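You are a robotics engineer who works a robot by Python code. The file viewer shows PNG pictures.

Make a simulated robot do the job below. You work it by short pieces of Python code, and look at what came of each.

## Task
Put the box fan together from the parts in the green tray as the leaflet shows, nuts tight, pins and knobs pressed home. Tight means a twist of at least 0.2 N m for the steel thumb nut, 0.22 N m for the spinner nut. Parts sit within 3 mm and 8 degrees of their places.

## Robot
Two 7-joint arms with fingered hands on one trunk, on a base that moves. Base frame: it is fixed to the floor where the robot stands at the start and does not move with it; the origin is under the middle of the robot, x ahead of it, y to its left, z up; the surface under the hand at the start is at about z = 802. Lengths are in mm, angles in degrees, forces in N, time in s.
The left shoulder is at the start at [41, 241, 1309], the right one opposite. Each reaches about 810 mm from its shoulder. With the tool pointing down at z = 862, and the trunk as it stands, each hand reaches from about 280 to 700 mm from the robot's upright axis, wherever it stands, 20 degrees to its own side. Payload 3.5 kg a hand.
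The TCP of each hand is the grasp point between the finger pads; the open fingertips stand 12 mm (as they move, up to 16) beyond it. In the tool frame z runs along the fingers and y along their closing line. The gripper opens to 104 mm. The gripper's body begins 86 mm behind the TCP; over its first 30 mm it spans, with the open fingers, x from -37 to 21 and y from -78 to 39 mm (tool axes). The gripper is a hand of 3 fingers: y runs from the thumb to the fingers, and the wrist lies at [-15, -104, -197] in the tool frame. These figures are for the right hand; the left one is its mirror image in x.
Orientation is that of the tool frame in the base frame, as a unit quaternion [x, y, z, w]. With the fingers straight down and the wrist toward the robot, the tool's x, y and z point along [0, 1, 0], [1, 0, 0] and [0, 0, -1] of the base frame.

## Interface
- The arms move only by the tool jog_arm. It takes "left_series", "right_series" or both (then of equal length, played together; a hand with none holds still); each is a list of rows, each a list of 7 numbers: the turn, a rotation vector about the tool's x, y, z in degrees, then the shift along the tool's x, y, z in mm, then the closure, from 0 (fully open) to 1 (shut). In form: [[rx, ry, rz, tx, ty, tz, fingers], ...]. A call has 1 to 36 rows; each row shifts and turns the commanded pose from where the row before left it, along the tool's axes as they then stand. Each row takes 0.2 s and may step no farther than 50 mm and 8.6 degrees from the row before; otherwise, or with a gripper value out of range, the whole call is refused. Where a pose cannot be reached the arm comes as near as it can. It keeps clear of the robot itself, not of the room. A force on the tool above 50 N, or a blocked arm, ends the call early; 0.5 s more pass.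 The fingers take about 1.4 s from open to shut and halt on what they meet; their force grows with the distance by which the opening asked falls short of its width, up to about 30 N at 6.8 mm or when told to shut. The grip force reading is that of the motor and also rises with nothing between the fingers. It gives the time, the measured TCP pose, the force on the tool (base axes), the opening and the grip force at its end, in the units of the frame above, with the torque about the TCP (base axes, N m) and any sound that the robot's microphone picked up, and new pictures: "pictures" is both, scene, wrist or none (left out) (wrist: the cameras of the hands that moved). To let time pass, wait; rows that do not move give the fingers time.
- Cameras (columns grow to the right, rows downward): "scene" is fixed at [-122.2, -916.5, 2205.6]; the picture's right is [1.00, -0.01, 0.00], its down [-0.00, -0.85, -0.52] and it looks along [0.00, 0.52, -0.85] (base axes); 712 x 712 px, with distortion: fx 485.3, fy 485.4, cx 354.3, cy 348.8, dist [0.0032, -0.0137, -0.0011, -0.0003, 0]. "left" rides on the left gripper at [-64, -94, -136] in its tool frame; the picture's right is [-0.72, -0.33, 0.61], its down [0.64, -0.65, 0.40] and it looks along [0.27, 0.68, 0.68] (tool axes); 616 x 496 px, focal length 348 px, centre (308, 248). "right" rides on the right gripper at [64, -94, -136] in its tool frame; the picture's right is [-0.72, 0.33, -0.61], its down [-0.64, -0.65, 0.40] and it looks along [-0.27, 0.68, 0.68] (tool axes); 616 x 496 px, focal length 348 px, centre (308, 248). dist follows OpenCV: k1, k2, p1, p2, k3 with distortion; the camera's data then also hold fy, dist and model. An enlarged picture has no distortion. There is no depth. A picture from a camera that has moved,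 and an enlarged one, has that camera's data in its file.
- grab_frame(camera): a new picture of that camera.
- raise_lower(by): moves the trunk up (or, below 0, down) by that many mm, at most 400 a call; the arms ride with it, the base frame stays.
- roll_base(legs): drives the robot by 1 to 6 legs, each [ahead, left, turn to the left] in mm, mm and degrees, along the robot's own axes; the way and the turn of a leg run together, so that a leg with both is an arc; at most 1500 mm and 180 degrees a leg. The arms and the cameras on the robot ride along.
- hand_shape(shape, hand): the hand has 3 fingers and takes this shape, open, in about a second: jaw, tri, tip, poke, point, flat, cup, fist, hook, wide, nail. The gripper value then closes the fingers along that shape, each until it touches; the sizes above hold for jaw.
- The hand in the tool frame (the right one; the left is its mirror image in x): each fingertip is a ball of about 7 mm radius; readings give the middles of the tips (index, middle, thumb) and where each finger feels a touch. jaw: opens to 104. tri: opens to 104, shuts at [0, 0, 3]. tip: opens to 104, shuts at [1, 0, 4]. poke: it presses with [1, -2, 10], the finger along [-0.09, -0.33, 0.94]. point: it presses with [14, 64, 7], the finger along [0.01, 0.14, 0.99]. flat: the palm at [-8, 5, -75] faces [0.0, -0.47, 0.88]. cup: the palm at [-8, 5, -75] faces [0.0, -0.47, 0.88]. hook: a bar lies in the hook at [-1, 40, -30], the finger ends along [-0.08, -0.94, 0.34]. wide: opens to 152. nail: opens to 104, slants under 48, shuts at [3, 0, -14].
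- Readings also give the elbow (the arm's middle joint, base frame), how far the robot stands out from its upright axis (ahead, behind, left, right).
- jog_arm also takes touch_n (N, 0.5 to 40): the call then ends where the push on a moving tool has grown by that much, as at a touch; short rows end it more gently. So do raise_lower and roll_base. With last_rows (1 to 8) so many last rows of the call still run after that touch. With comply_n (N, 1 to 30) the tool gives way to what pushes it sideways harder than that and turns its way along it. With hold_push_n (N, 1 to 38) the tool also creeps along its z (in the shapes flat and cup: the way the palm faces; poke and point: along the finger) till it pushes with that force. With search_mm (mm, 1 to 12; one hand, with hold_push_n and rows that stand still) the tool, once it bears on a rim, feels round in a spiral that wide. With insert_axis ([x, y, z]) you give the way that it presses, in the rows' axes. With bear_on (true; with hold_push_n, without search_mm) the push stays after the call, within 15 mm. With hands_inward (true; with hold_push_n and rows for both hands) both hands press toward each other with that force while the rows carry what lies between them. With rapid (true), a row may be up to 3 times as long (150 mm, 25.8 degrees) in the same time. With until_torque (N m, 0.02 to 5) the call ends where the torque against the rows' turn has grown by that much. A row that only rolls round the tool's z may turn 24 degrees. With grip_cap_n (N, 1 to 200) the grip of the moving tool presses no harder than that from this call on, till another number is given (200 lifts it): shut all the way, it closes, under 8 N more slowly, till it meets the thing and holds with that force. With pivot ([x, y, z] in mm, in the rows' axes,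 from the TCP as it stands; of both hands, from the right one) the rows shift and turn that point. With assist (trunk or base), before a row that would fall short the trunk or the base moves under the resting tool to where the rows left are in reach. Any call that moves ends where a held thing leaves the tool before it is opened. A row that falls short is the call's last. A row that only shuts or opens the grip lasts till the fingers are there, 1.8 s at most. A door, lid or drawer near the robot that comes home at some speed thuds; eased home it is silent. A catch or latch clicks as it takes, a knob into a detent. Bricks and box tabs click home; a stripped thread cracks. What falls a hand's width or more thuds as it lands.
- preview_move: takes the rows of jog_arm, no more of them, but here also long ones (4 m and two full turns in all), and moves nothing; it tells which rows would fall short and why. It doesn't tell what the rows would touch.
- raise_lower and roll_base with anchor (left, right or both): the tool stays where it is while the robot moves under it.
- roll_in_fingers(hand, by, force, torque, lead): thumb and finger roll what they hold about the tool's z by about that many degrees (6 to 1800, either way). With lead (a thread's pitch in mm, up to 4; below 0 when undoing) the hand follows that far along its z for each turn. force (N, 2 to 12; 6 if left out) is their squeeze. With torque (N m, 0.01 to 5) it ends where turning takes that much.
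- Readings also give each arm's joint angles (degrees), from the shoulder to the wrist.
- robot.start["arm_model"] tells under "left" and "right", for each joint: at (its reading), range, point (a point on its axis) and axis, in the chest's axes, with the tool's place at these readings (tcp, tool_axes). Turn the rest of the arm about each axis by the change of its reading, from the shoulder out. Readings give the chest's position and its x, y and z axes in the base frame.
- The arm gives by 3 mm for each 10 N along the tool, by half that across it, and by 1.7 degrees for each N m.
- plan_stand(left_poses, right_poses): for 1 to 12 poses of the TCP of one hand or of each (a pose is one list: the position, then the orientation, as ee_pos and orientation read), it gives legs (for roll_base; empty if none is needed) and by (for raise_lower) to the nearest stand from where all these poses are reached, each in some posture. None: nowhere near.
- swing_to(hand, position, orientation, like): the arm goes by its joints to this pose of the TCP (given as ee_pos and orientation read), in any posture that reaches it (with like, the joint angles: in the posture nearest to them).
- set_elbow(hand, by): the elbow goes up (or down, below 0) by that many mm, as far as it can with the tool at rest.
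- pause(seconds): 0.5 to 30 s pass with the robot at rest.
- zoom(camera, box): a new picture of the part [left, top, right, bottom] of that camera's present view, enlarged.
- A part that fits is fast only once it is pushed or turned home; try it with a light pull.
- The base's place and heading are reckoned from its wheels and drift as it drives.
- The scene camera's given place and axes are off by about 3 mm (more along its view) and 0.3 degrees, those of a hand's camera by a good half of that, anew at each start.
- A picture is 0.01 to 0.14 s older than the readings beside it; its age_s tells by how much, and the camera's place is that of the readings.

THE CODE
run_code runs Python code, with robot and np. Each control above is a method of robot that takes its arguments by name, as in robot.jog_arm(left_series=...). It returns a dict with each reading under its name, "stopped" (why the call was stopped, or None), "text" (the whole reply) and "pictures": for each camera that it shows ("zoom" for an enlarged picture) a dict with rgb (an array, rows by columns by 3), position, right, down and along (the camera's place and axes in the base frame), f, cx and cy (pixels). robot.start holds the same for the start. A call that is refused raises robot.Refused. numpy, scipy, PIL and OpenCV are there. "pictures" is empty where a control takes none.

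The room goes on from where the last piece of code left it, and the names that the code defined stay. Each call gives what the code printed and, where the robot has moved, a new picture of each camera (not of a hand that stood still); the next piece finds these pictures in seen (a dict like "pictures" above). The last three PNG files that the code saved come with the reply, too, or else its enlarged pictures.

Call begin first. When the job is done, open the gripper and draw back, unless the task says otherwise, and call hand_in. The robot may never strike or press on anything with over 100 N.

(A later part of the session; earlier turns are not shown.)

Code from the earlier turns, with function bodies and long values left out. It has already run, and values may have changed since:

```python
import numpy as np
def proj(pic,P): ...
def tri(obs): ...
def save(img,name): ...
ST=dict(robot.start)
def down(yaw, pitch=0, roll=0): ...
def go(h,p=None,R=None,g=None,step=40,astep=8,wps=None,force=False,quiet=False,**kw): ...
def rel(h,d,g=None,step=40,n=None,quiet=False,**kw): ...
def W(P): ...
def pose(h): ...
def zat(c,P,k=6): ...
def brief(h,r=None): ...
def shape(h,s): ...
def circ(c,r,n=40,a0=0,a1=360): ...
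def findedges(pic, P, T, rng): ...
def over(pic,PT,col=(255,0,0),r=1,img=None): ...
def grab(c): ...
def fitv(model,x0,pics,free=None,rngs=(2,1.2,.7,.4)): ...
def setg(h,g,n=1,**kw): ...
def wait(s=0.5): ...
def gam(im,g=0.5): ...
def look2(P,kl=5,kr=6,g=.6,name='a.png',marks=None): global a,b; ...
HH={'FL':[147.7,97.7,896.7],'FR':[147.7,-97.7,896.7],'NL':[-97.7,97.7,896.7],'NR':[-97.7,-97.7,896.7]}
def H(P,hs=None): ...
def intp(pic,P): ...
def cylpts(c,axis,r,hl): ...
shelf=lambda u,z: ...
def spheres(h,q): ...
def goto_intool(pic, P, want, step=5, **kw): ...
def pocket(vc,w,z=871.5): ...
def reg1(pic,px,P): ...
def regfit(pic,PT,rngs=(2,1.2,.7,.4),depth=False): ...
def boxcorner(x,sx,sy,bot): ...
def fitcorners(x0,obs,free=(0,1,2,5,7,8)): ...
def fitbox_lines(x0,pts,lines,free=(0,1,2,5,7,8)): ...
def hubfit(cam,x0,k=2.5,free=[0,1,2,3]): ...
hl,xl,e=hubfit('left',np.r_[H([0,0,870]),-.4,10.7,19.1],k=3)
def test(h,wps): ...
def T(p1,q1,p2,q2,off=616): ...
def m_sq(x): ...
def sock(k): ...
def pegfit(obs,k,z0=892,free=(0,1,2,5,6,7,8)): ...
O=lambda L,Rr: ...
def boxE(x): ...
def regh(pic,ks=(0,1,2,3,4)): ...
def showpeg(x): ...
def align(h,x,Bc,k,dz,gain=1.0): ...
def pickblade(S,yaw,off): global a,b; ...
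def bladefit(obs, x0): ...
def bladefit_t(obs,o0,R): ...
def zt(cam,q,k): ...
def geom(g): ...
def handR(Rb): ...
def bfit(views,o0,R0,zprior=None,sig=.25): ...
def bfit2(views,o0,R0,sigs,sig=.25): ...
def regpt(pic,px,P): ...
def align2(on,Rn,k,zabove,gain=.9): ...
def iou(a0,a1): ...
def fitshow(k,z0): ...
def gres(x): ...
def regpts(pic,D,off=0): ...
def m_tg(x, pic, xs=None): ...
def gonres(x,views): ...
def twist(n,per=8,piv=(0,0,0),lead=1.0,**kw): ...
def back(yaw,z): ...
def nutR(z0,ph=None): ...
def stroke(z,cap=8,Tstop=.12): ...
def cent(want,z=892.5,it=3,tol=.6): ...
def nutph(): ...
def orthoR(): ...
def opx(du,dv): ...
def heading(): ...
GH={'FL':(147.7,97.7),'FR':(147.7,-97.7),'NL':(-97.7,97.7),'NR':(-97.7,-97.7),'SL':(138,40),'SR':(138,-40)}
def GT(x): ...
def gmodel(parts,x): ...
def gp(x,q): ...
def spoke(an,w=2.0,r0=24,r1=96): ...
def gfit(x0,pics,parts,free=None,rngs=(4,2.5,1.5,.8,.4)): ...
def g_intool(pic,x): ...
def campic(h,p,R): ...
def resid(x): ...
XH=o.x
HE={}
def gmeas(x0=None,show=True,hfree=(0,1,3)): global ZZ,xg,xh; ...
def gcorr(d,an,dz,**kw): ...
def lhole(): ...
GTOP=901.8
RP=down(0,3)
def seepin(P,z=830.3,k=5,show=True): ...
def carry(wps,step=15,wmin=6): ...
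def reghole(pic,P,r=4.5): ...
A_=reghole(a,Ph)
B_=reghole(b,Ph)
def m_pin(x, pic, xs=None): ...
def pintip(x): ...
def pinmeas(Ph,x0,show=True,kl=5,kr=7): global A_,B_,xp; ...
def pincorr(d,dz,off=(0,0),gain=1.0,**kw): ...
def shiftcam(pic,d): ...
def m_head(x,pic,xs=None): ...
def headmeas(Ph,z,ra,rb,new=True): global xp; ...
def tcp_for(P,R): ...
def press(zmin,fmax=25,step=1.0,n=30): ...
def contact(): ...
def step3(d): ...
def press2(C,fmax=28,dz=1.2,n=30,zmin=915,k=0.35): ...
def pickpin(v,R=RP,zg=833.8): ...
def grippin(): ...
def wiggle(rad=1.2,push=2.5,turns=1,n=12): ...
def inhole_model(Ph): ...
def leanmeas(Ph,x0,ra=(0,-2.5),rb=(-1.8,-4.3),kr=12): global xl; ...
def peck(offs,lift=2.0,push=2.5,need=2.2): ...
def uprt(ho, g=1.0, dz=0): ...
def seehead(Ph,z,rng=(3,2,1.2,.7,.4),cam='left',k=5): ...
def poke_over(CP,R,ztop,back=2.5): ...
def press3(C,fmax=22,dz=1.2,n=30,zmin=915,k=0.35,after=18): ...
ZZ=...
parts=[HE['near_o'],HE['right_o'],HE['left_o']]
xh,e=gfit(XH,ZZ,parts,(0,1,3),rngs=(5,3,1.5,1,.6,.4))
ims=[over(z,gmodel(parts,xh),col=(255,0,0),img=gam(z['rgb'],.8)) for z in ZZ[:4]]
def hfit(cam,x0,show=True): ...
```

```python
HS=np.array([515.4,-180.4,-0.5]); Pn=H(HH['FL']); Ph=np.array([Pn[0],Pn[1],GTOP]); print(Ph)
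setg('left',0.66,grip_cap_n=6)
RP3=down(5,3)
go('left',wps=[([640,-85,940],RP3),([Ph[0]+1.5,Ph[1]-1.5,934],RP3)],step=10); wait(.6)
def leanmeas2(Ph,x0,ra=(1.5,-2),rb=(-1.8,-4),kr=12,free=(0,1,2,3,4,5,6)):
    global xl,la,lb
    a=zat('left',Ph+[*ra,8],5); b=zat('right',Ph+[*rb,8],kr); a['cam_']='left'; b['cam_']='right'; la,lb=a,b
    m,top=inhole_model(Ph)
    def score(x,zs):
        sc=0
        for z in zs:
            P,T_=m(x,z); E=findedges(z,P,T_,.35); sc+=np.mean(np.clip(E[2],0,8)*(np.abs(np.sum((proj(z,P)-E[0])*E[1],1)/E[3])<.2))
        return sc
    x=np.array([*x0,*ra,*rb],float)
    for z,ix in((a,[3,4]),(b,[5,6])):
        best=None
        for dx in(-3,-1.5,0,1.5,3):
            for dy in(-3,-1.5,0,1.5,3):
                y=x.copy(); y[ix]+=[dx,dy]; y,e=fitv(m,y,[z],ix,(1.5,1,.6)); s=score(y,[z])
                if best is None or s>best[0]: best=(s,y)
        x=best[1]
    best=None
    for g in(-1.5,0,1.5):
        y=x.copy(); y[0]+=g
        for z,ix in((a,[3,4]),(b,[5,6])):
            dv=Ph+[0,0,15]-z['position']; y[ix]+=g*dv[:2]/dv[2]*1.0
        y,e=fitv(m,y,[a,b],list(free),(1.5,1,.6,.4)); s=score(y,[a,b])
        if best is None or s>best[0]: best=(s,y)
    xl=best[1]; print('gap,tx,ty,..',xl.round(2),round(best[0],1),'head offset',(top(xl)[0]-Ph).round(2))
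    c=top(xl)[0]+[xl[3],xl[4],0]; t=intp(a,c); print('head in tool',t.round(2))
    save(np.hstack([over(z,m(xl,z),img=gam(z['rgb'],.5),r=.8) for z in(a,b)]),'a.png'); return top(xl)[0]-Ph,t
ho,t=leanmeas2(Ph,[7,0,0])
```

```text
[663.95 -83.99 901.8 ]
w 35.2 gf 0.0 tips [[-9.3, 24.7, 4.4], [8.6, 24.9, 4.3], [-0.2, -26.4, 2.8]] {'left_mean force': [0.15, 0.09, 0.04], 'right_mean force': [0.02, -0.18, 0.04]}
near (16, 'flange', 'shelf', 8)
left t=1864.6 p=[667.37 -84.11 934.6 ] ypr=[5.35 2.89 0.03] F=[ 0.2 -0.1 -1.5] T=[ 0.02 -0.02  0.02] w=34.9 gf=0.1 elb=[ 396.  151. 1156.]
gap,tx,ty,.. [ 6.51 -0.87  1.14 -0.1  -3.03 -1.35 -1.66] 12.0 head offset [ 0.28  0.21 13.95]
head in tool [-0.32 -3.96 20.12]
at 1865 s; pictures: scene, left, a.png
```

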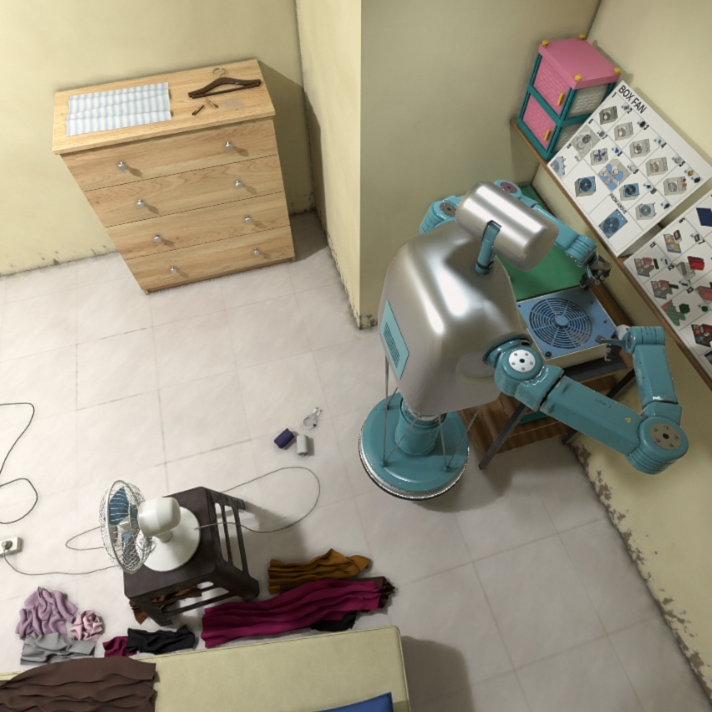

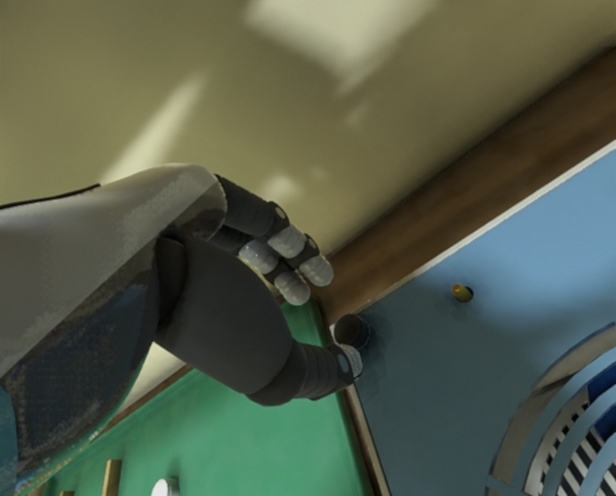

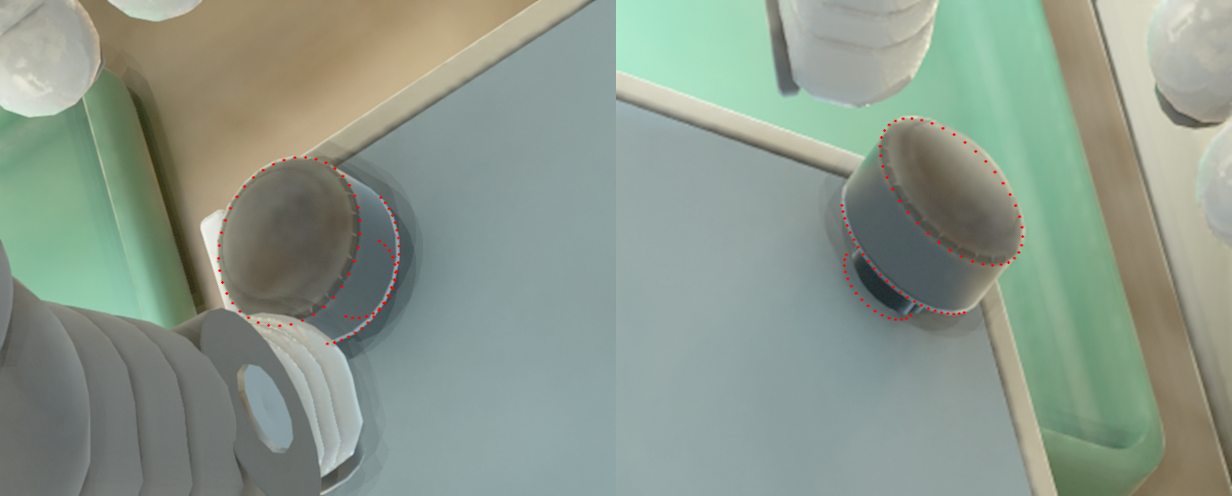

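```python
R=pose('left')[1]; mv=R.apply(t+[0,0,.4]-[-0.3,-1.8,5.2]); print(mv)
rel('left',[mv[0],mv[1],-5],step=2,quiet=True); r=rel('left',[0,0,mv[2]+5],step=1.2,touch_n=2); wait(.5)
ho,t=leanmeas2(Ph,[6,0,0],ra=xl[3:5],rb=xl[5:7],free=(1,2,3,4,5,6))
```

```text
[ -1.36  -0.16 -15.41]
left t=1868.1 p=[664.78 -86.59 919.2 ] ypr=[ 5.29  2.96 -0.06] F=[-0.1  0.8 -0.8] T=[0.03 0.   0.  ] w=34.9 gf=0.0 elb=[ 395.  149. 1149.]
gap,tx,ty,.. [ 6.    0.98  0.92  0.34 -2.12 -0.54 -0.15] 11.9 head offset [ 0.22 -0.23 13.45]
head in tool [ 0.36 -1.74  4.29]
at 1869 s; pictures: scene, left, a.png
```

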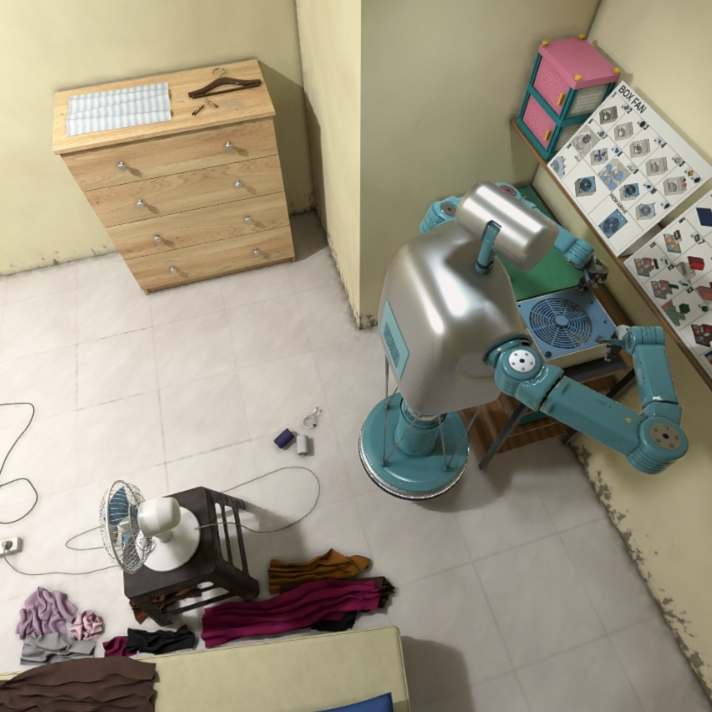

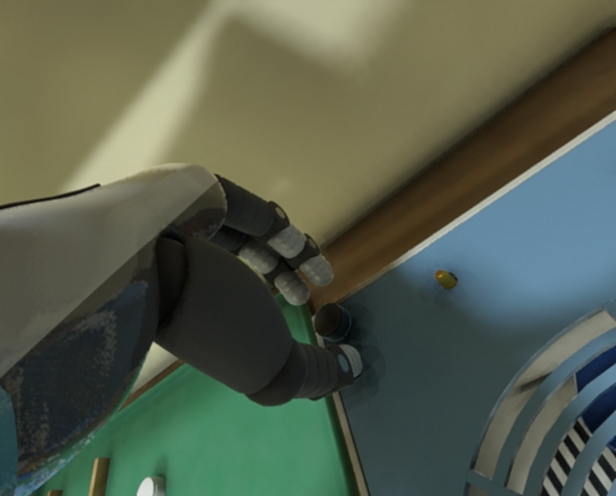

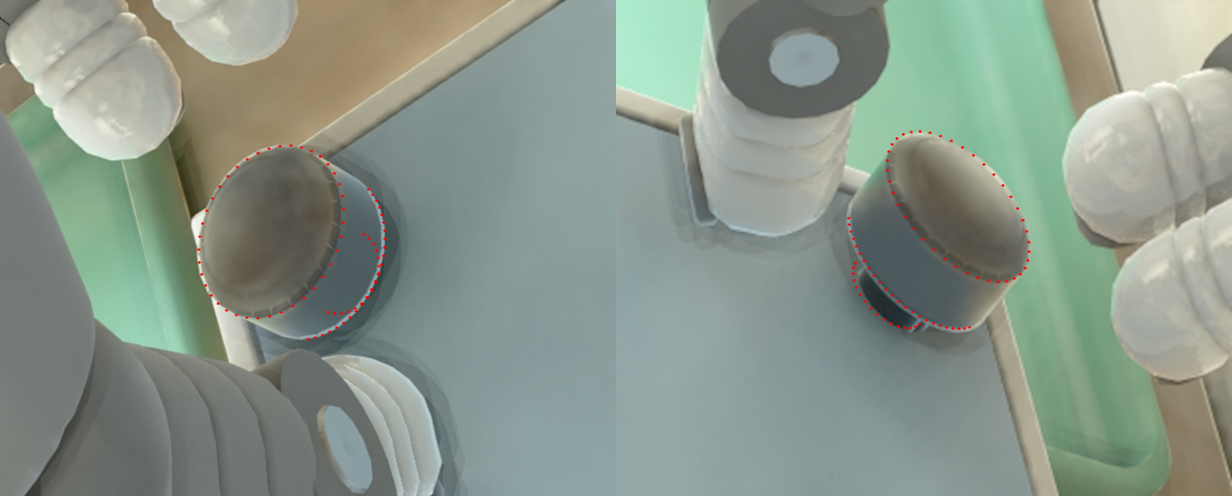

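```python
def pushgrip(fmax=24,dz=1.0,n=26,zmin=908,k=0.3,after=12):
    lat=np.zeros(2); snapped=False
    for i in range(n):
        r=step3([lat[0],lat[1],-dz])
        p,R=pose('left'); F=W(ST['left_mean force'])
        print(f"p {p.round(1)} F {F.round(1)} w {ST['left_grip_width']} gf {ST['left_grip_force']} tz {[None if t is None else t[2] for t in r.get('left_touch',[])]}",r.get('heard',''))
        lat=np.clip(k*F[:2],-1,1); snapped|=('heard' in r)
        if r['stopped'] or F[2]>fmax or p[2]<zmin or np.hypot(*F[:2])>5 or (snapped and F[2]>after): break
    return snapped
rel('left',[0,0.5,0.8],step=.8,quiet=True)
setg('left',1.0,grip_cap_n=6); print(W(ST['left_mean force']))
setg('left',1.0,n=2,grip_cap_n=15); wait(.5); print(W(ST['left_mean force']),ST['left_touch'])
if np.hypot(*W(ST['left_mean force'])[:2])<4: print('snap',pushgrip())
look2(Ph+[0,-1,8],5,10)
```

```text
w 11.0 gf 2.0 tips [[-8.8, 10.6, 4.0], [8.3, 9.5, 4.1], [-0.6, -18.8, 2.9]] {'left_mean force': [-0.09, 0.1, 0.19], 'left_touch': [[-6.0, 5.8, 5.1], [4.9, 5.6, 5.1], [0.6, -10.3, 4.0]], 'right_mean force': [0.04, 0.05, 0.2]}
[-0.06  0.12  0.19]
w 10.0 gf 10.3 tips [[-8.9, 9.9, 4.0], [8.0, 7.7, 3.4], [-0.6, -16.5, 3.2]] {'left_mean force': [0.14, 0.39, 0.65], 'left_touch': [[-6.8, 6.6, 5.1], [4.6, 5.1, 6.2], [-1.0, -9.8, 4.0]], 'right_mean force': [0.03, 0.19, 0.14]}
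[0.08 0.1  0.01] [[-6.2, 6.0, 4.8], [4.9, 5.3, 6.1], [-0.7, -9.8, 3.6]]
p [665.3 -85.2 920. ] F [-0.2  0.3  1.8] w 10.2 gf 10.4 tz [4.1, 5.5, 5.0] 
p [665.1 -84.2 919.9] F [-1.  -0.4  3.5] w 9.1 gf 15.0 tz [5.4, 7.6, 3.9] 
p [665.4 -83.1 918. ] F [-0.7  0.9  5.9] w 8.7 gf 15.4 tz [5.0, 8.4, 4.5] 
p [664.9 -83.  917.6] F [-0.1  0.5  6.2] w 9.4 gf 15.4 tz [4.2, 7.9, 2.9] 
p [664.9 -83.  917.6] F [0.1 0.6 6.8] w 8.9 gf 15.0 tz [4.1, 6.9, 3.3] 
p [665.2 -82.9 917.6] F [-0.6  1.2  8.5] w 7.6 gf 15.4 tz [4.7, 6.6, 3.1] 
p [666.  -83.7 919.5] F [0.  0.6 9.3] w 7.6 gf 14.7 tz [3.4, 6.6, 3.3] 
p [665.3 -84.  918. ] F [-1.1  0.7 11.2] w 7.5 gf 14.8 tz [4.0, 4.9, 2.9] 
p [665.1 -83.8 917.7] F [-1.2  0.2 11.4] w 7.5 gf 15.4 tz [4.0, 3.9, 2.7] 
p [664.7 -85.8 917.3] F [-1.  -0.4 13. ] w 7.6 gf 14.9 tz [4.0, 4.7, 3.0] 
p [664.8 -86.  916.8] F [-0.7  0.1 13. ] w 9.0 gf 14.8 tz [3.5, 4.5, 2.2] 
p [663.8 -83.7 913.8] F [ 0.3 -0.9 10.5] w 9.3 gf 15.0 tz [4.2, 4.2, 3.3] snap
p [663.9 -84.  913.7] F [ 0.3 -0.4 11.5] w 9.3 gf 15.0 tz [3.9, 2.5, 3.8] 
p [663.9 -84.3 913.7] F [-0.6  0.5 13.6] w 9.3 gf 15.1 tz [4.2, 3.4, 5.1] 
snap True
at 1883 s; pictures: scene, left, a.png
```

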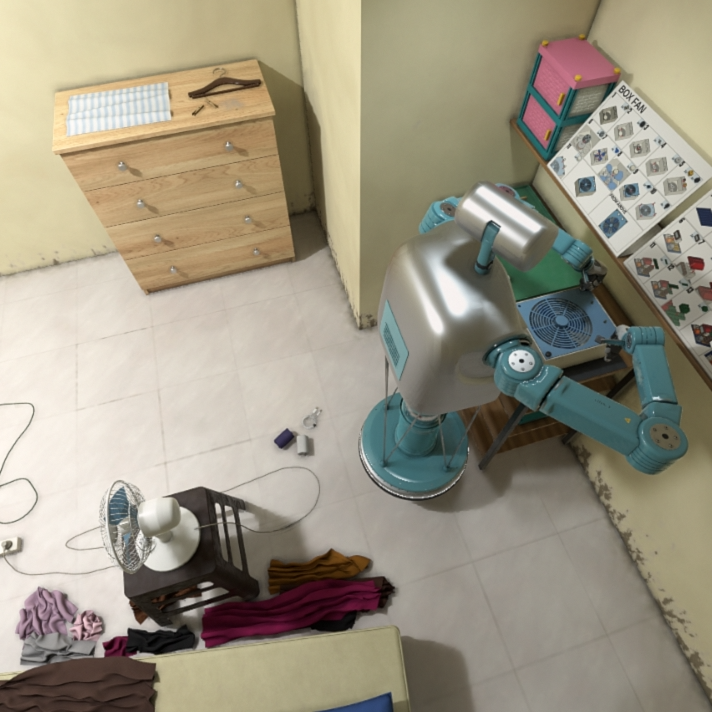

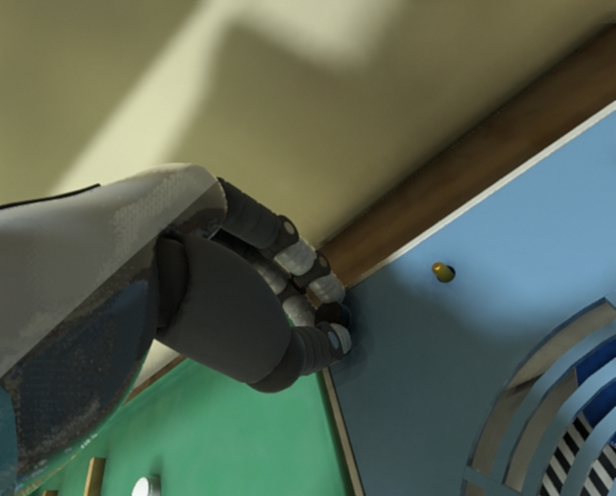

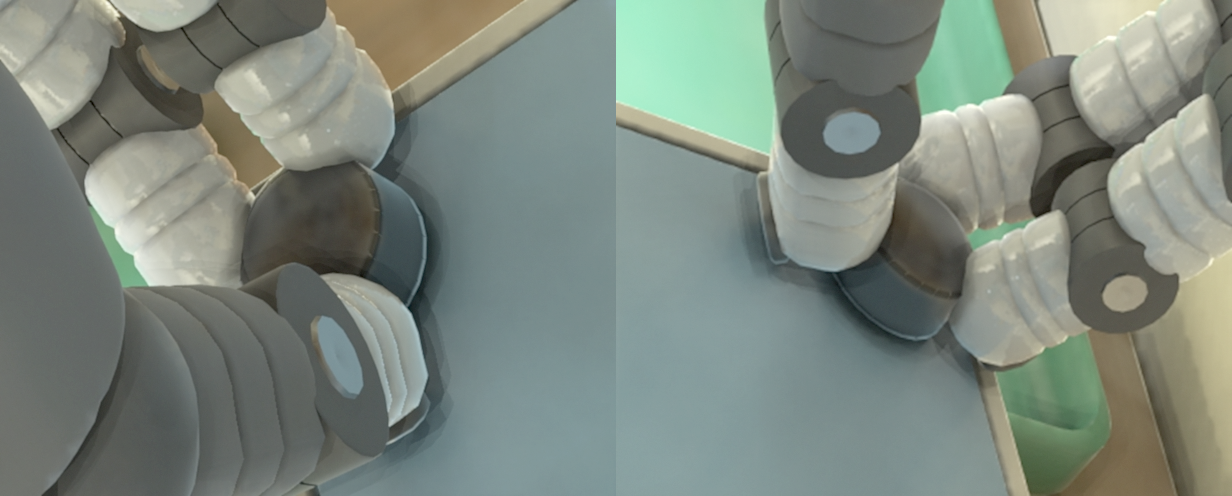

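```python
def unload():
    for i in range(10):
        F=W(ST['left_mean force'])
        if F[2]<2.5: break
        step3([0,0,min(3,max(0.8,F[2]*0.35))])
    print('unloaded',W(ST['left_mean force']).round(1),pose('left')[0])
unload(); setg('left',0.72)
r=rel('left',[0,0,16],step=3,touch_n=3,quiet=True)
go('left',[620,-80,942],RP3,step=10); wait(.5)
look2(Ph+[0,-1,6],6,10)
pts=np.array([H([147.7,-97.7,902]),H([147.7,-97.7,930]),H([138,-40,912]),H([138,40,912]),H([-97.7,97.7,902])])
for P,yw,pt in (([530,-430,990],30,0),([540,-440,980],20,0),([550,-450,970],25,5),([520,-440,980],10,0),([560,-470,960],35,10),([580,-480,940],45,15)):
    c=campic('right',P,down(yw,pt)); print(P,yw,pt,proj(c,pts).round(0).tolist(),c['position'].round(0))
```

```text
unloaded [ 0.3 -1.9  0.5] [663.33 -85.86 916.2 ]
w 28.9 gf 0.1 tips [[-9.0, 21.6, 4.2], [9.0, 21.5, 3.3], [0.1, -22.6, 2.6]] {'left_mean force': [0.42, -0.42, 0.41], 'right_mean force': [-0.02, 0.14, 0.06]}
near (24, 'flange', 'shelf', 0)
left t=1890.1 p=[618.01 -79.94 941.3 ] ypr=[5.35 3.05 0.  ] F=[ 0.7  0.6 -0.3] T=[-0.02  0.01  0.  ] w=29.5 gf=0.0 elb=[ 386.  176. 1153.]
[530, -430, 990] 30 0 [[264.0, 152.0], [280.0, 135.0], [236.0, 96.0], [202.0, 29.0], [-226.0, -136.0]] [ 417. -422. 1126.]
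[540, -440, 980] 20 0 [[223.0, 120.0], [238.0, 99.0], [182.0, 58.0], [129.0, -20.0], [-554.0, -238.0]] [ 430. -412. 1116.]
[550, -450, 970] 25 5 [[221.0, 127.0], [237.0, 105.0], [185.0, 65.0], [140.0, -7.0], [-500.0, -274.0]] [ 427. -437. 1097.]
[520, -440, 980] 10 0 [[201.0, 101.0], [214.0, 77.0], [148.0, 37.0], [75.0, -48.0], [-837.0, -258.0]] [ 416. -393. 1116.]
[560, -470, 960] 35 10 [[232.0, 134.0], [249.0, 112.0], [206.0, 78.0], [175.0, 19.0], [-281.0, -235.0]] [ 428. -484. 1078.]
[580, -480, 940] 45 15 [[246.0, 141.0], [264.0, 120.0], [226.0, 91.0], [205.0, 44.0], [-141.0, -195.0]] [ 446. -524. 1047.]
at 1891 s; pictures: scene, left, a.png
```

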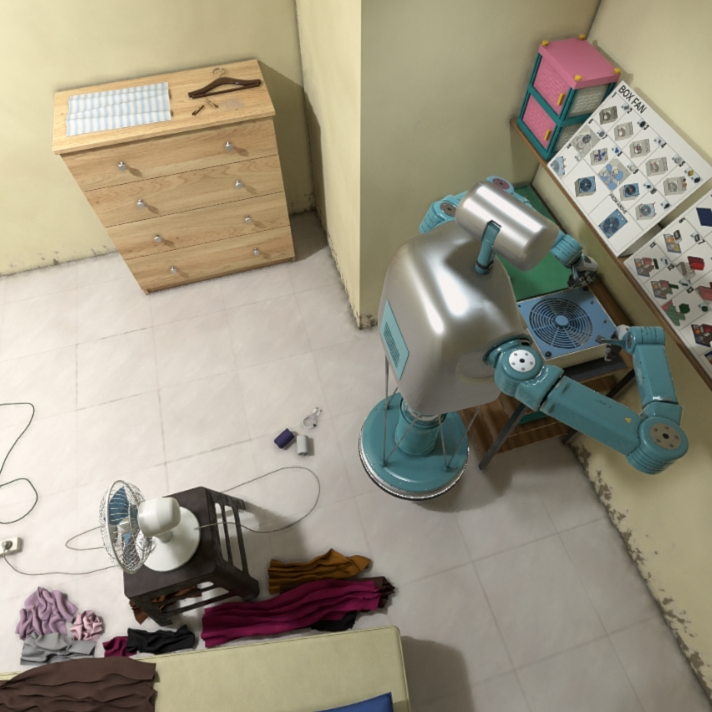

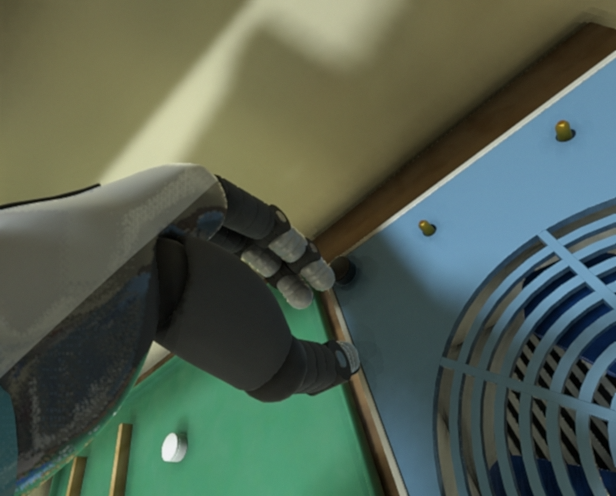

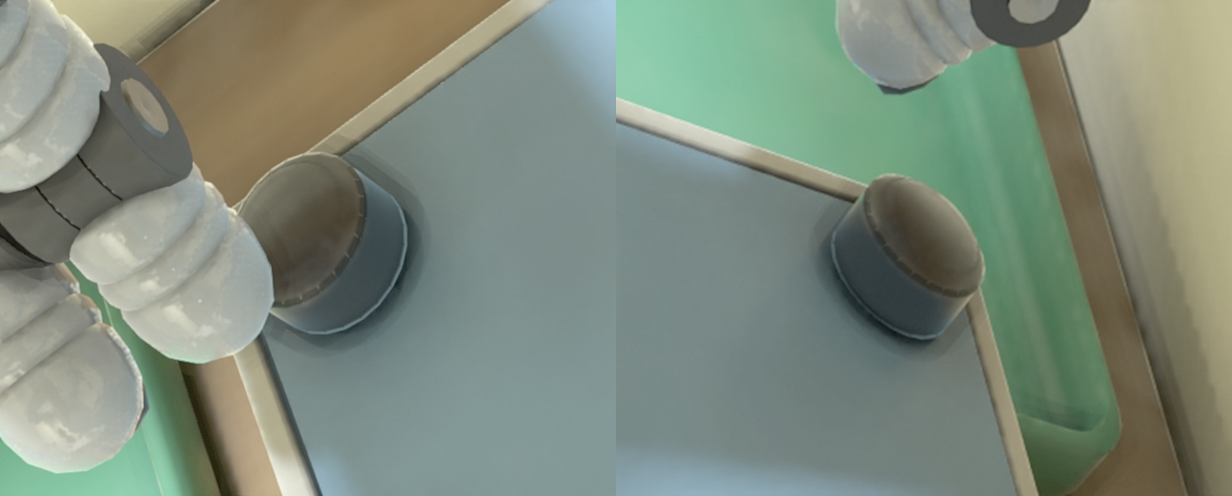

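```python
for P,yw,pt in (([610,-470,930],60,28),([630,-470,920],65,30),([600,-480,930],55,25),([650,-460,910],70,35),([640,-470,915],75,35)):
    c=campic('right',P,down(yw,pt)); print(P,yw,pt,proj(c,pts).round(0).tolist(),c['position'].round(0))
    test('right',[([520,-460,990],down(50,10)),(P,down(yw,pt))])
```

```text
[610, -470, 930] 60 28 [[247.0, 194.0], [266.0, 174.0], [234.0, 154.0], [220.0, 123.0], [-15.0, -60.0]] [ 481. -565. 1006.]
[ 610 -470  930] [60. 28. -0.] (66, 'body', 'shelf', 3) 0.1 [ 63.  60. -78.  79. 151. -39. -90.] every row is in reach
right fingertips at the last pose, as now bent (base frame): [[713.0, -269.0, 932.0], [729.0, -273.0, 933.0], [713.0, -293.0, 92
[630, -470, 920] 65 30 [[247.0, 192.0], [266.0, 171.0], [236.0, 155.0], [226.0, 129.0], [10.0, -47.0]] [ 509. -578.  991.]
[ 630 -470  920] [65. 30.  0.] (53, 'wrist', 'shelf', 4) 0.0 [ 63.  52. -76.  63. 153. -50. -97.] every row is in reach
right fingertips at the last pose, as now bent (base frame): [[731.0, -264.0, 923.0], [748.0, -266.0, 923.0], [733.0, -287.0, 91
[600, -480, 930] 55 25 [[245.0, 175.0], [263.0, 154.0], [229.0, 132.0], [213.0, 98.0], [-47.0, -101.0]] [ 466. -560. 1014.]
[ 600 -480  930] [55. 25.  0.] (70, 'body', 'shelf', 3) 0.1 [ 65.  64. -81.  86. 146. -31. -82.] every row is in reach
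right fingertips at the last pose, as now bent (base frame): [[707.0, -281.0, 932.0], [723.0, -286.0, 932.0], [705.0, -305.0, 92
[650, -460, 910] 70 35 [[242.0, 200.0], [262.0, 178.0], [233.0, 166.0], [224.0, 146.0], [21.0, -22.0]] [ 537. -584.  967.]
[ 650 -460  910] [70. 35.  0.] (50, 'wrist', 'shelf', 4) 0.1 [  64.   40.  -74.   41.  156.  -66. -106.] every row is in reach
right fingertips at the last pose, as now bent (base frame): [[746.0, -250.0, 914.0], [763.0, -250.0, 914.0], [751.0, -271.0, 90
[640, -470, 915] 75 35 [[258.0, 216.0], [277.0, 196.0], [251.0, 185.0], [243.0, 167.0], [71.0, 22.0]] [ 538. -603.  972.]
[ 640 -470  915] [75. 35.  0.] (44, 'wrist', 'shelf', 5) 0.2 [  66.   37.  -76.   33.  157.  -75. -108.] every row is in reach
right fingertips at the last pose, as now bent (base frame): [[738.0, -262.0, 919.0], [755.0, -261.0, 919.0], [745.0, -283.0, 90
at 1891 s; pictures: scene
```

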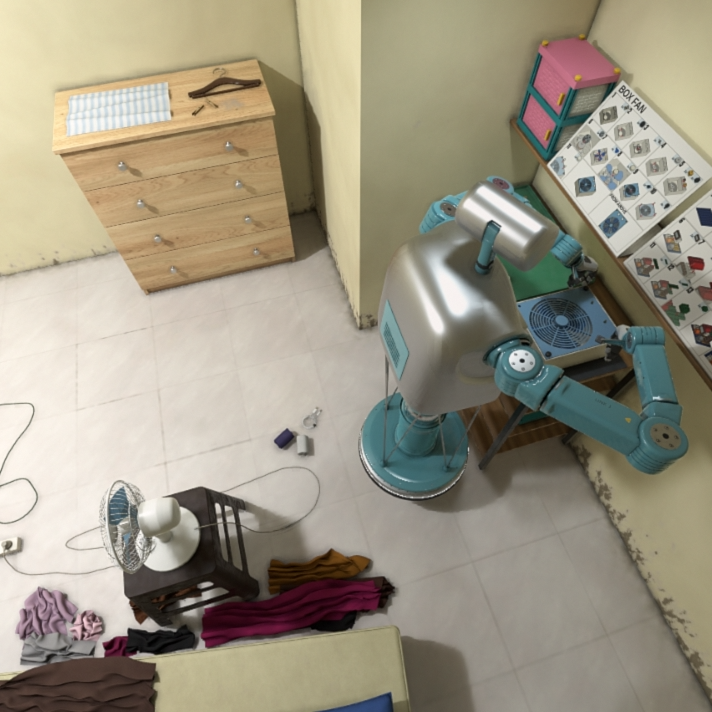

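```python
go('left',[540,0,950],down(0,3),step=25,quiet=True)
go('right',wps=[([520,-460,990],down(50,10)),([630,-465,928],down(67,27))],step=20)
wait(.6)
Zs=[zat('right',H([*HH[k][:2],905]),8) for k in('FL','FR')]
save(np.hstack([gam(z['rgb'],.6) for z in Zs]),'a.png')
```

```text
near (34, 'wrist', 'shelf', 11)
right t=1894.9 p=[ 628.88 -464.33  928.1 ] ypr=[67.06 27.13 -0.1 ] F=[-0.4  0.1  1. ] T=[-0.01 -0.01  0.01] w=10.0 gf=0.0 elb=[ 307. -671. 1141.]
at 1895 s; pictures: scene, right, left, a.png
```

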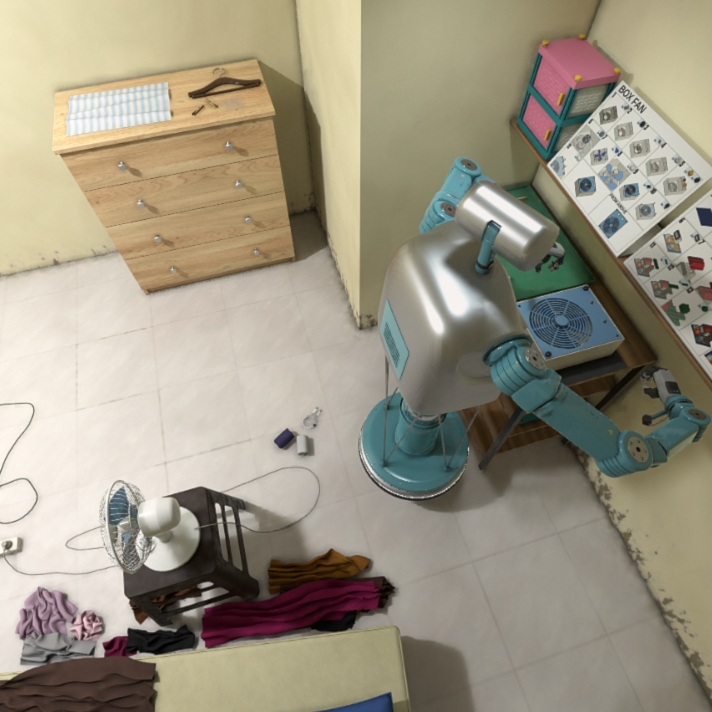

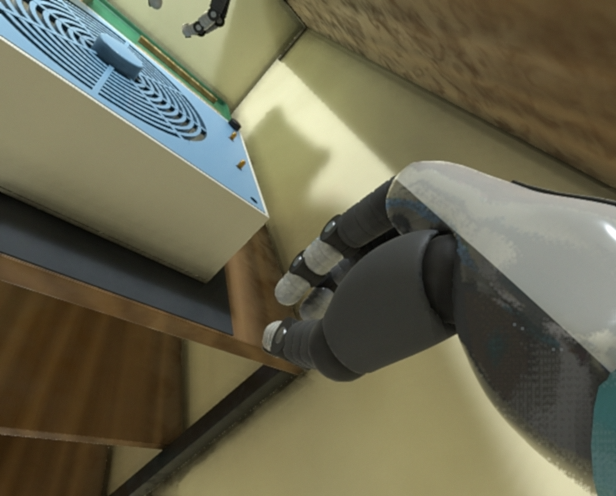

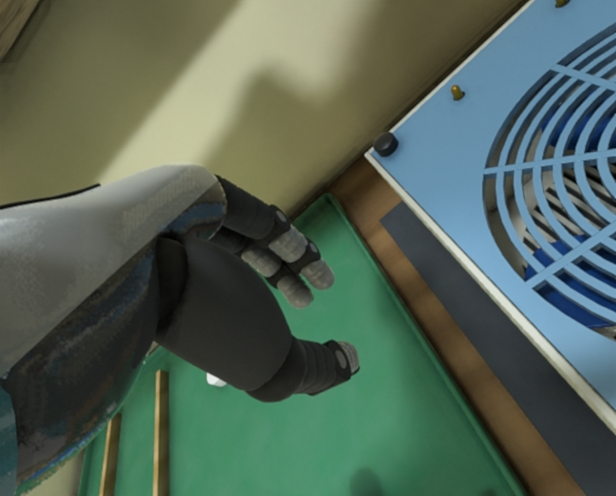

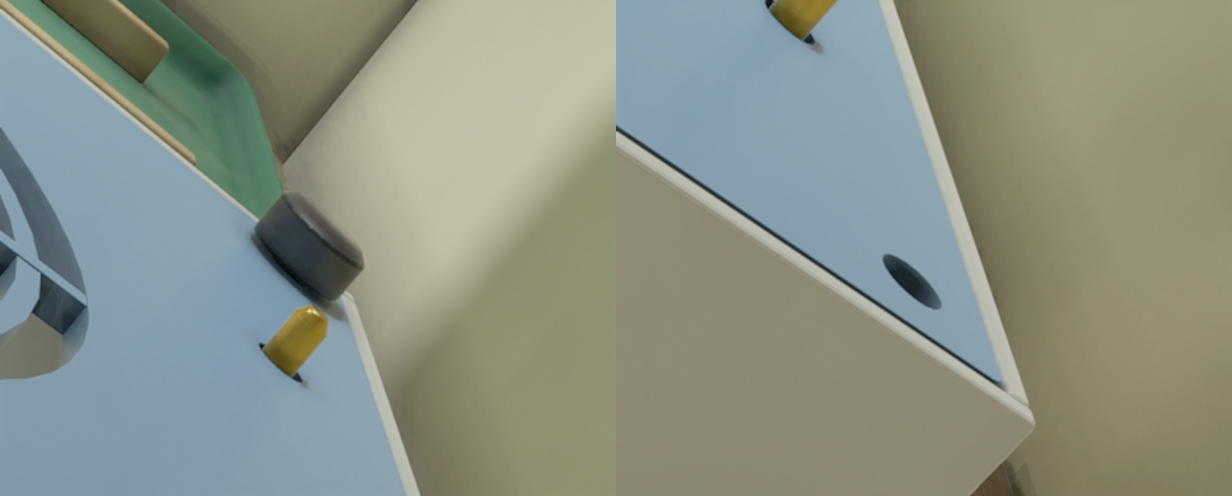

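```python
d=pickpin(107)
print(d)
```

```text
w 31.5 gf 0.1 tips [[-8.7, 23.0, 4.2], [7.7, 24.0, 4.9], [0.7, -23.8, 3.0]] {'left_mean force': [-0.06, 0.16, 0.12], 'right_mean force': [0.14, -0.17, 0.27]}
pin [431.41 106.29 830.3 ] 0.06 minus TCP [ -1.95  -1.33 -26.93]
pin [430.84 107.   830.3 ] 0.05 minus TCP [  0.87   0.81 -12.74]
left t=1902.9 p=[432.08 109.34 834.1 ] ypr=[0.1  3.12 0.05] F=[0.2 0.3 0.3] T=[ 0.03 -0.04 -0.01] w=31.4 gf=0.0 elb=[ 199.  324. 1181.]
pin [429.87 105.68 830.3 ] 0.07 minus TCP [-1.6  -0.74 -2.92]
[-1.6  -0.74 -2.92]
at 1904 s; pictures: scene, left, a.png
```

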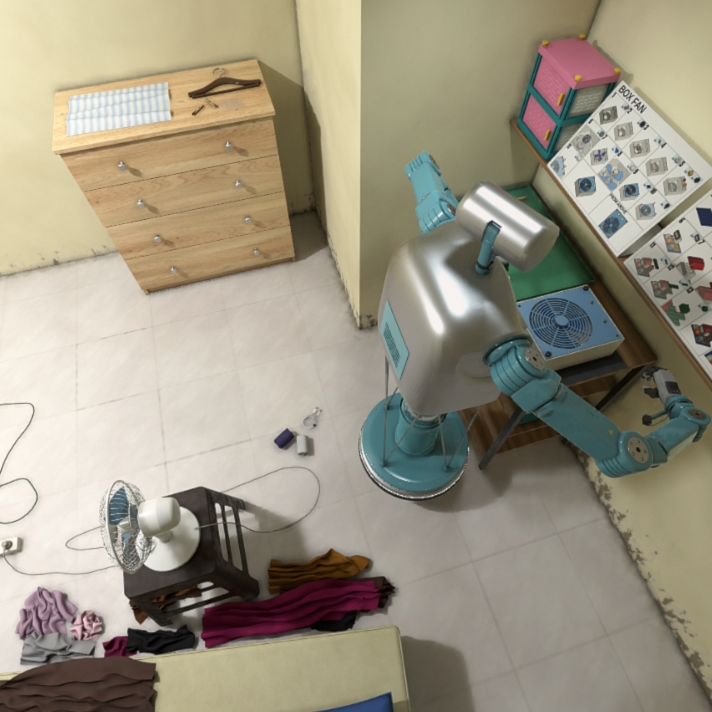

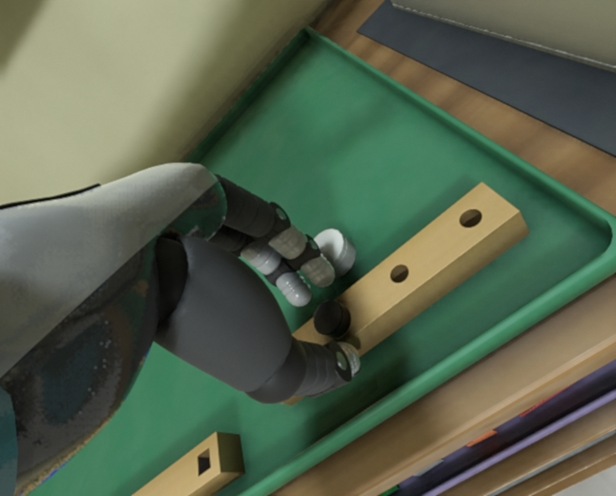

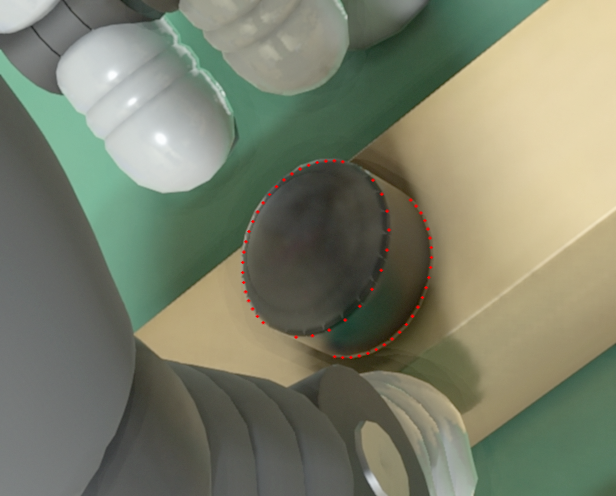

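```python
rel('left',[0,-0.5,0.2],step=1,quiet=True)
grippin()
setg('left',1.0,n=2,grip_cap_n=9)
for i in range(3):
    r=wait(.6); print(ST['left_grip_width'],ST['left_grip_force'],r.get('left_touch'))
p=pose('left')[0]; pic=zat('left',p+[0,0,-12],5); save(gam(pic['rgb'],.6),'a.png')
```

```text
w 12.7 gf 4.9 tips [[-9.9, 9.3, 4.2], [8.1, 11.8, 5.4], [-0.8, -19.0, 3.5]] {'left_mean force': [0.45, 0.2, 1.04], 'left_touch': [[-6.1, 5.4, 3.3], [6.8, 8.4, 12.2], [-0.6, -12.2, 3.7]], 'right_mean force': [-0.14, 0.06, -0.05]}
12.1 5.0 [[-8.2, 4.7, 6.0], [3.3, 9.4, 11.3], [0.9, -10.2, 4.3]] [3.  0.3 1.7]
8.7 [[-5.0, 4.9, 4.1], [3.5, 3.6, 3.0], [0.2, -12.2, 4.4]] [ 0.1 -0.3 -0.1]
10.0 [[-5.7, 3.8, 3.5], [5.2, 5.2, 3.1], [1.1, -12.6, 3.8]] [[-8.6, 7.9, 3.5], [9.6, 9.9, 2.7], [-0.1, -17.0, 3.9]] [-0.1 -0.1  0.2]
w 8.8 gf 6.5 tips [[-8.6, 7.9, 3.5], [7.9, 9.0, 4.5], [1.7, -17.4, 3.0]] {'left_mean force': [-0.14, -0.04, -0.15], 'left_touch': [[-6.4, 3.9, 3.3], [5.4, 4.8, 4.0], [1.2, -12.5, 3.3]], 'right_mean force': [-0.17, -0.02, -0.11]}
8.0 6.5 [[-6.4, 4.2, 4.2], [5.2, 3.7, 4.0], [1.5, -12.5, 3.8]]
7.8 5.8 [[-6.1, 4.1, 3.9], [5.3, 3.9, 4.3], [0.4, -11.3, 4.3]]
7.8 6.2 [[-6.3, 3.6, 3.8], [4.8, 4.5, 4.0], [0.9, -11.6, 3.9]]
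at 1914 s; pictures: scene, left, a.png
```

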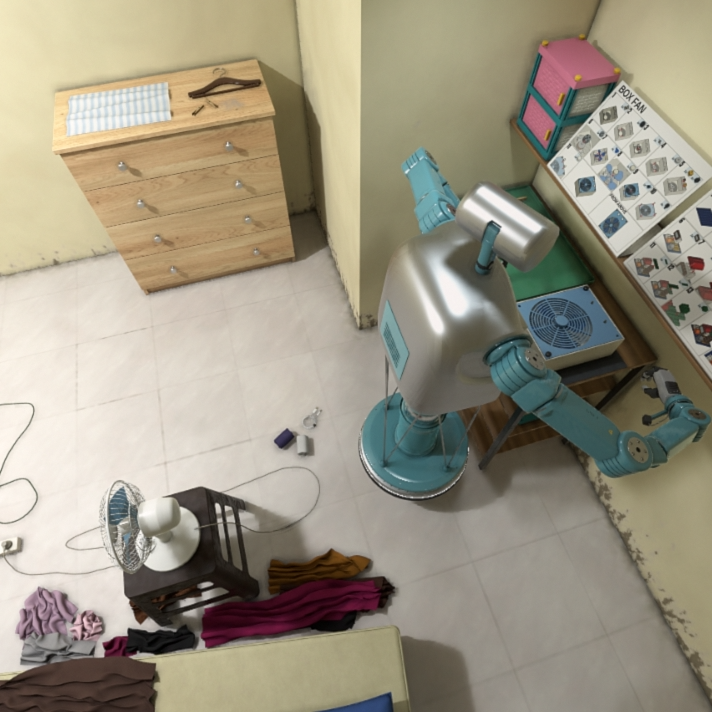

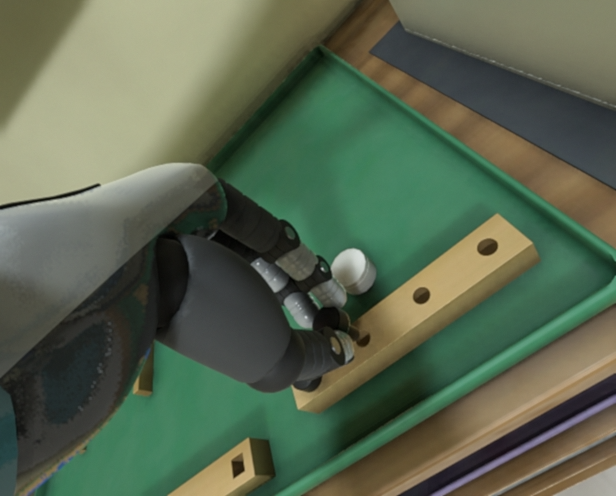

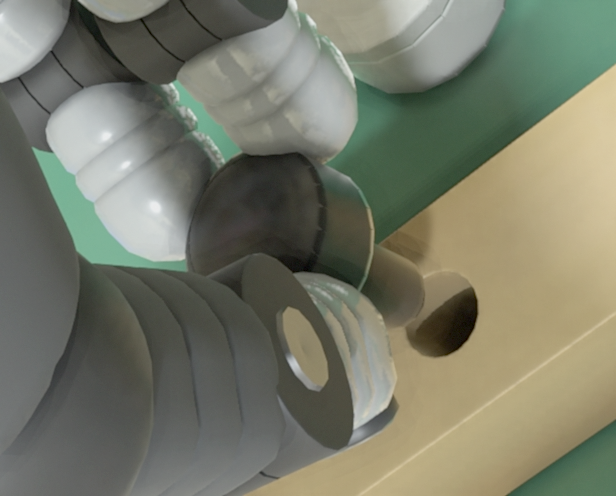

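```python
Pn=H(HH['FR']); Ph=np.array([Pn[0],Pn[1],GTOP]); print(Ph); RP2=down(0,4)
carry([([490,70,895],RP),([560,10,945],RP2),([590,-150,945],RP2),([610,-270,943],RP2),([Pn[0]+2,Pn[1]-1.5,939],RP2)],wmin=4)
wait(.6); brief('left')
p=pose('left')[0]
d=pinmeas(Ph,[Ph[0],Ph[1],p[2]-2.5,0,0,15.74,3.9],kr=8)
```

```text
[ 662.24 -279.39  901.8 ]
[489.2  70.5 894.4] 8.6 6.0 [[-6.7, 4.4, 4.0], [4.9, 5.1, 3.6], [0.2, -12.6, 2.8]]
[561.3  10.2 944. ] 8.7 6.4 [[-5.8, 3.8, 4.2], [5.4, 5.1, 3.6], [-0.3, -12.4, 3.0]]
[ 590.6 -151.3  945.5] 8.7 6.3 [[-6.0, 4.5, 4.7], [5.3, 5.1, 3.9], [0.8, -11.4, 2.9]]
[ 611.  -269.9  942.7] 8.6 6.5 [[-4.9, 3.4, 2.9], [6.3, 5.3, 4.1], [-0.4, -11.3, 3.2]]
near (15, 'flange', 'shelf', 3)
[ 662.3 -280.9  938.1] 7.6 6.5 [[-3.8, 2.8, 3.9], [7.6, 4.9, 4.1], [-0.1, -11.6, 2.8]]
left t=1923.9 p=[ 661.93 -280.83  937.9 ] ypr=[ 0.19  3.76 -0.04] F=[ 0.4  0.1 -0.2] T=[-0.01 -0.02  0.  ] w=7.3 gf=6.2 elb=[ 418.  -18. 1153.]
reg [ 1.33 -2.05  0.  ] 8.1 0.03
reg [-0.2  -4.17  0.  ] 12.0 0.03
[ 662.57 -278.52  935.47   -1.71   -0.3    15.74    3.9 ] 0.042 tip-hole [ 0.46  0.18 10.49]
at 1924 s; pictures: scene, left, a.png
```

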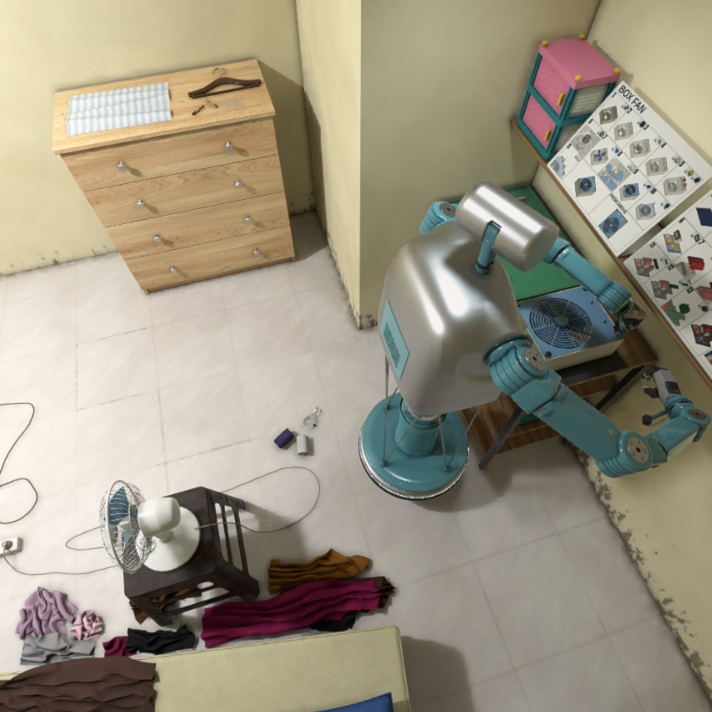

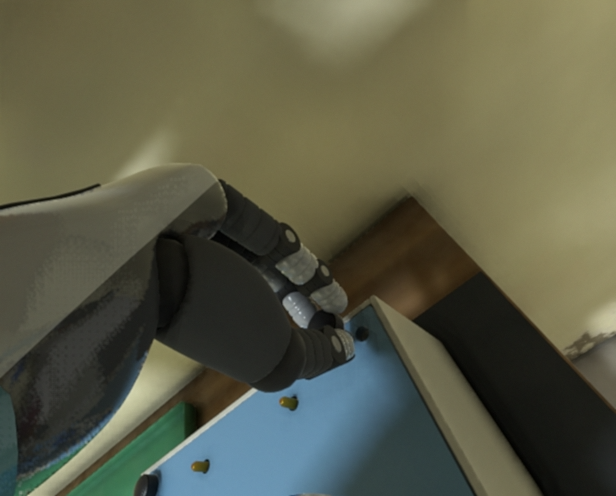

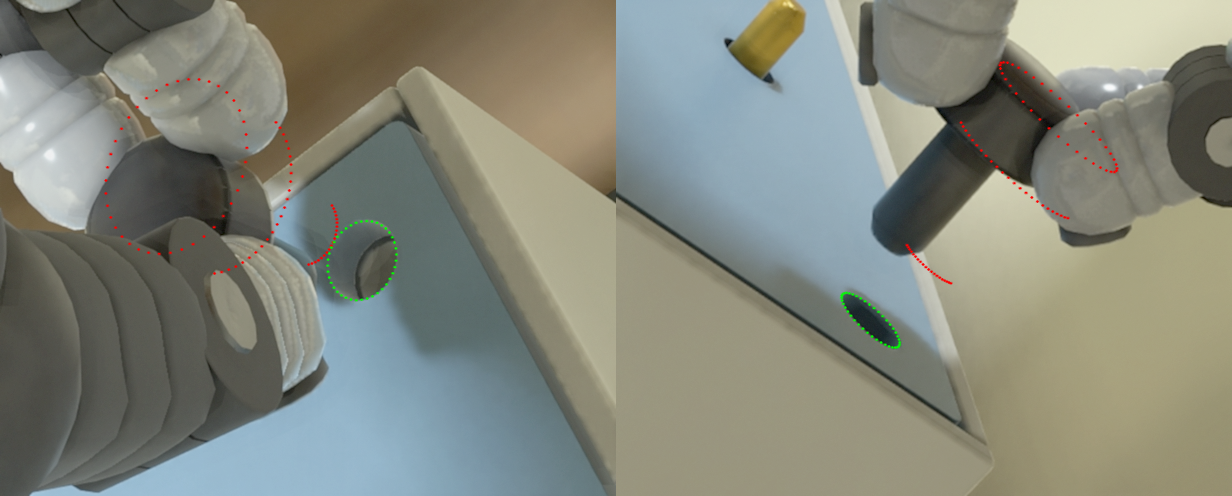

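```python
P1,e1=tri([(A_,157,205),(B_,1042-616,90)]); print(P1,e1)
xp,e=fitv(m_pin,[*P1,0,2,15.74,3.9],[A_,B_],[0,1,2,3,4],(2,1.5,1,.6,.4,.3)); d=pintip(xp)-Ph; print(xp.round(2),e,d.round(2))
save(np.hstack([over(z,m_pin(xp,z),img=gam(z['rgb'],.6),r=.8) for z in (A_,B_)]),'a.png')
```

```text
[ 659.97 -275.27  935.87] [0.26, 0.26]
[ 659.12 -273.49  934.38   -1.21   -0.7    15.74    3.9 ] 0.04966102211563359 [-2.84  5.41  9.4 ]
at 1924 s; pictures: a.png
```

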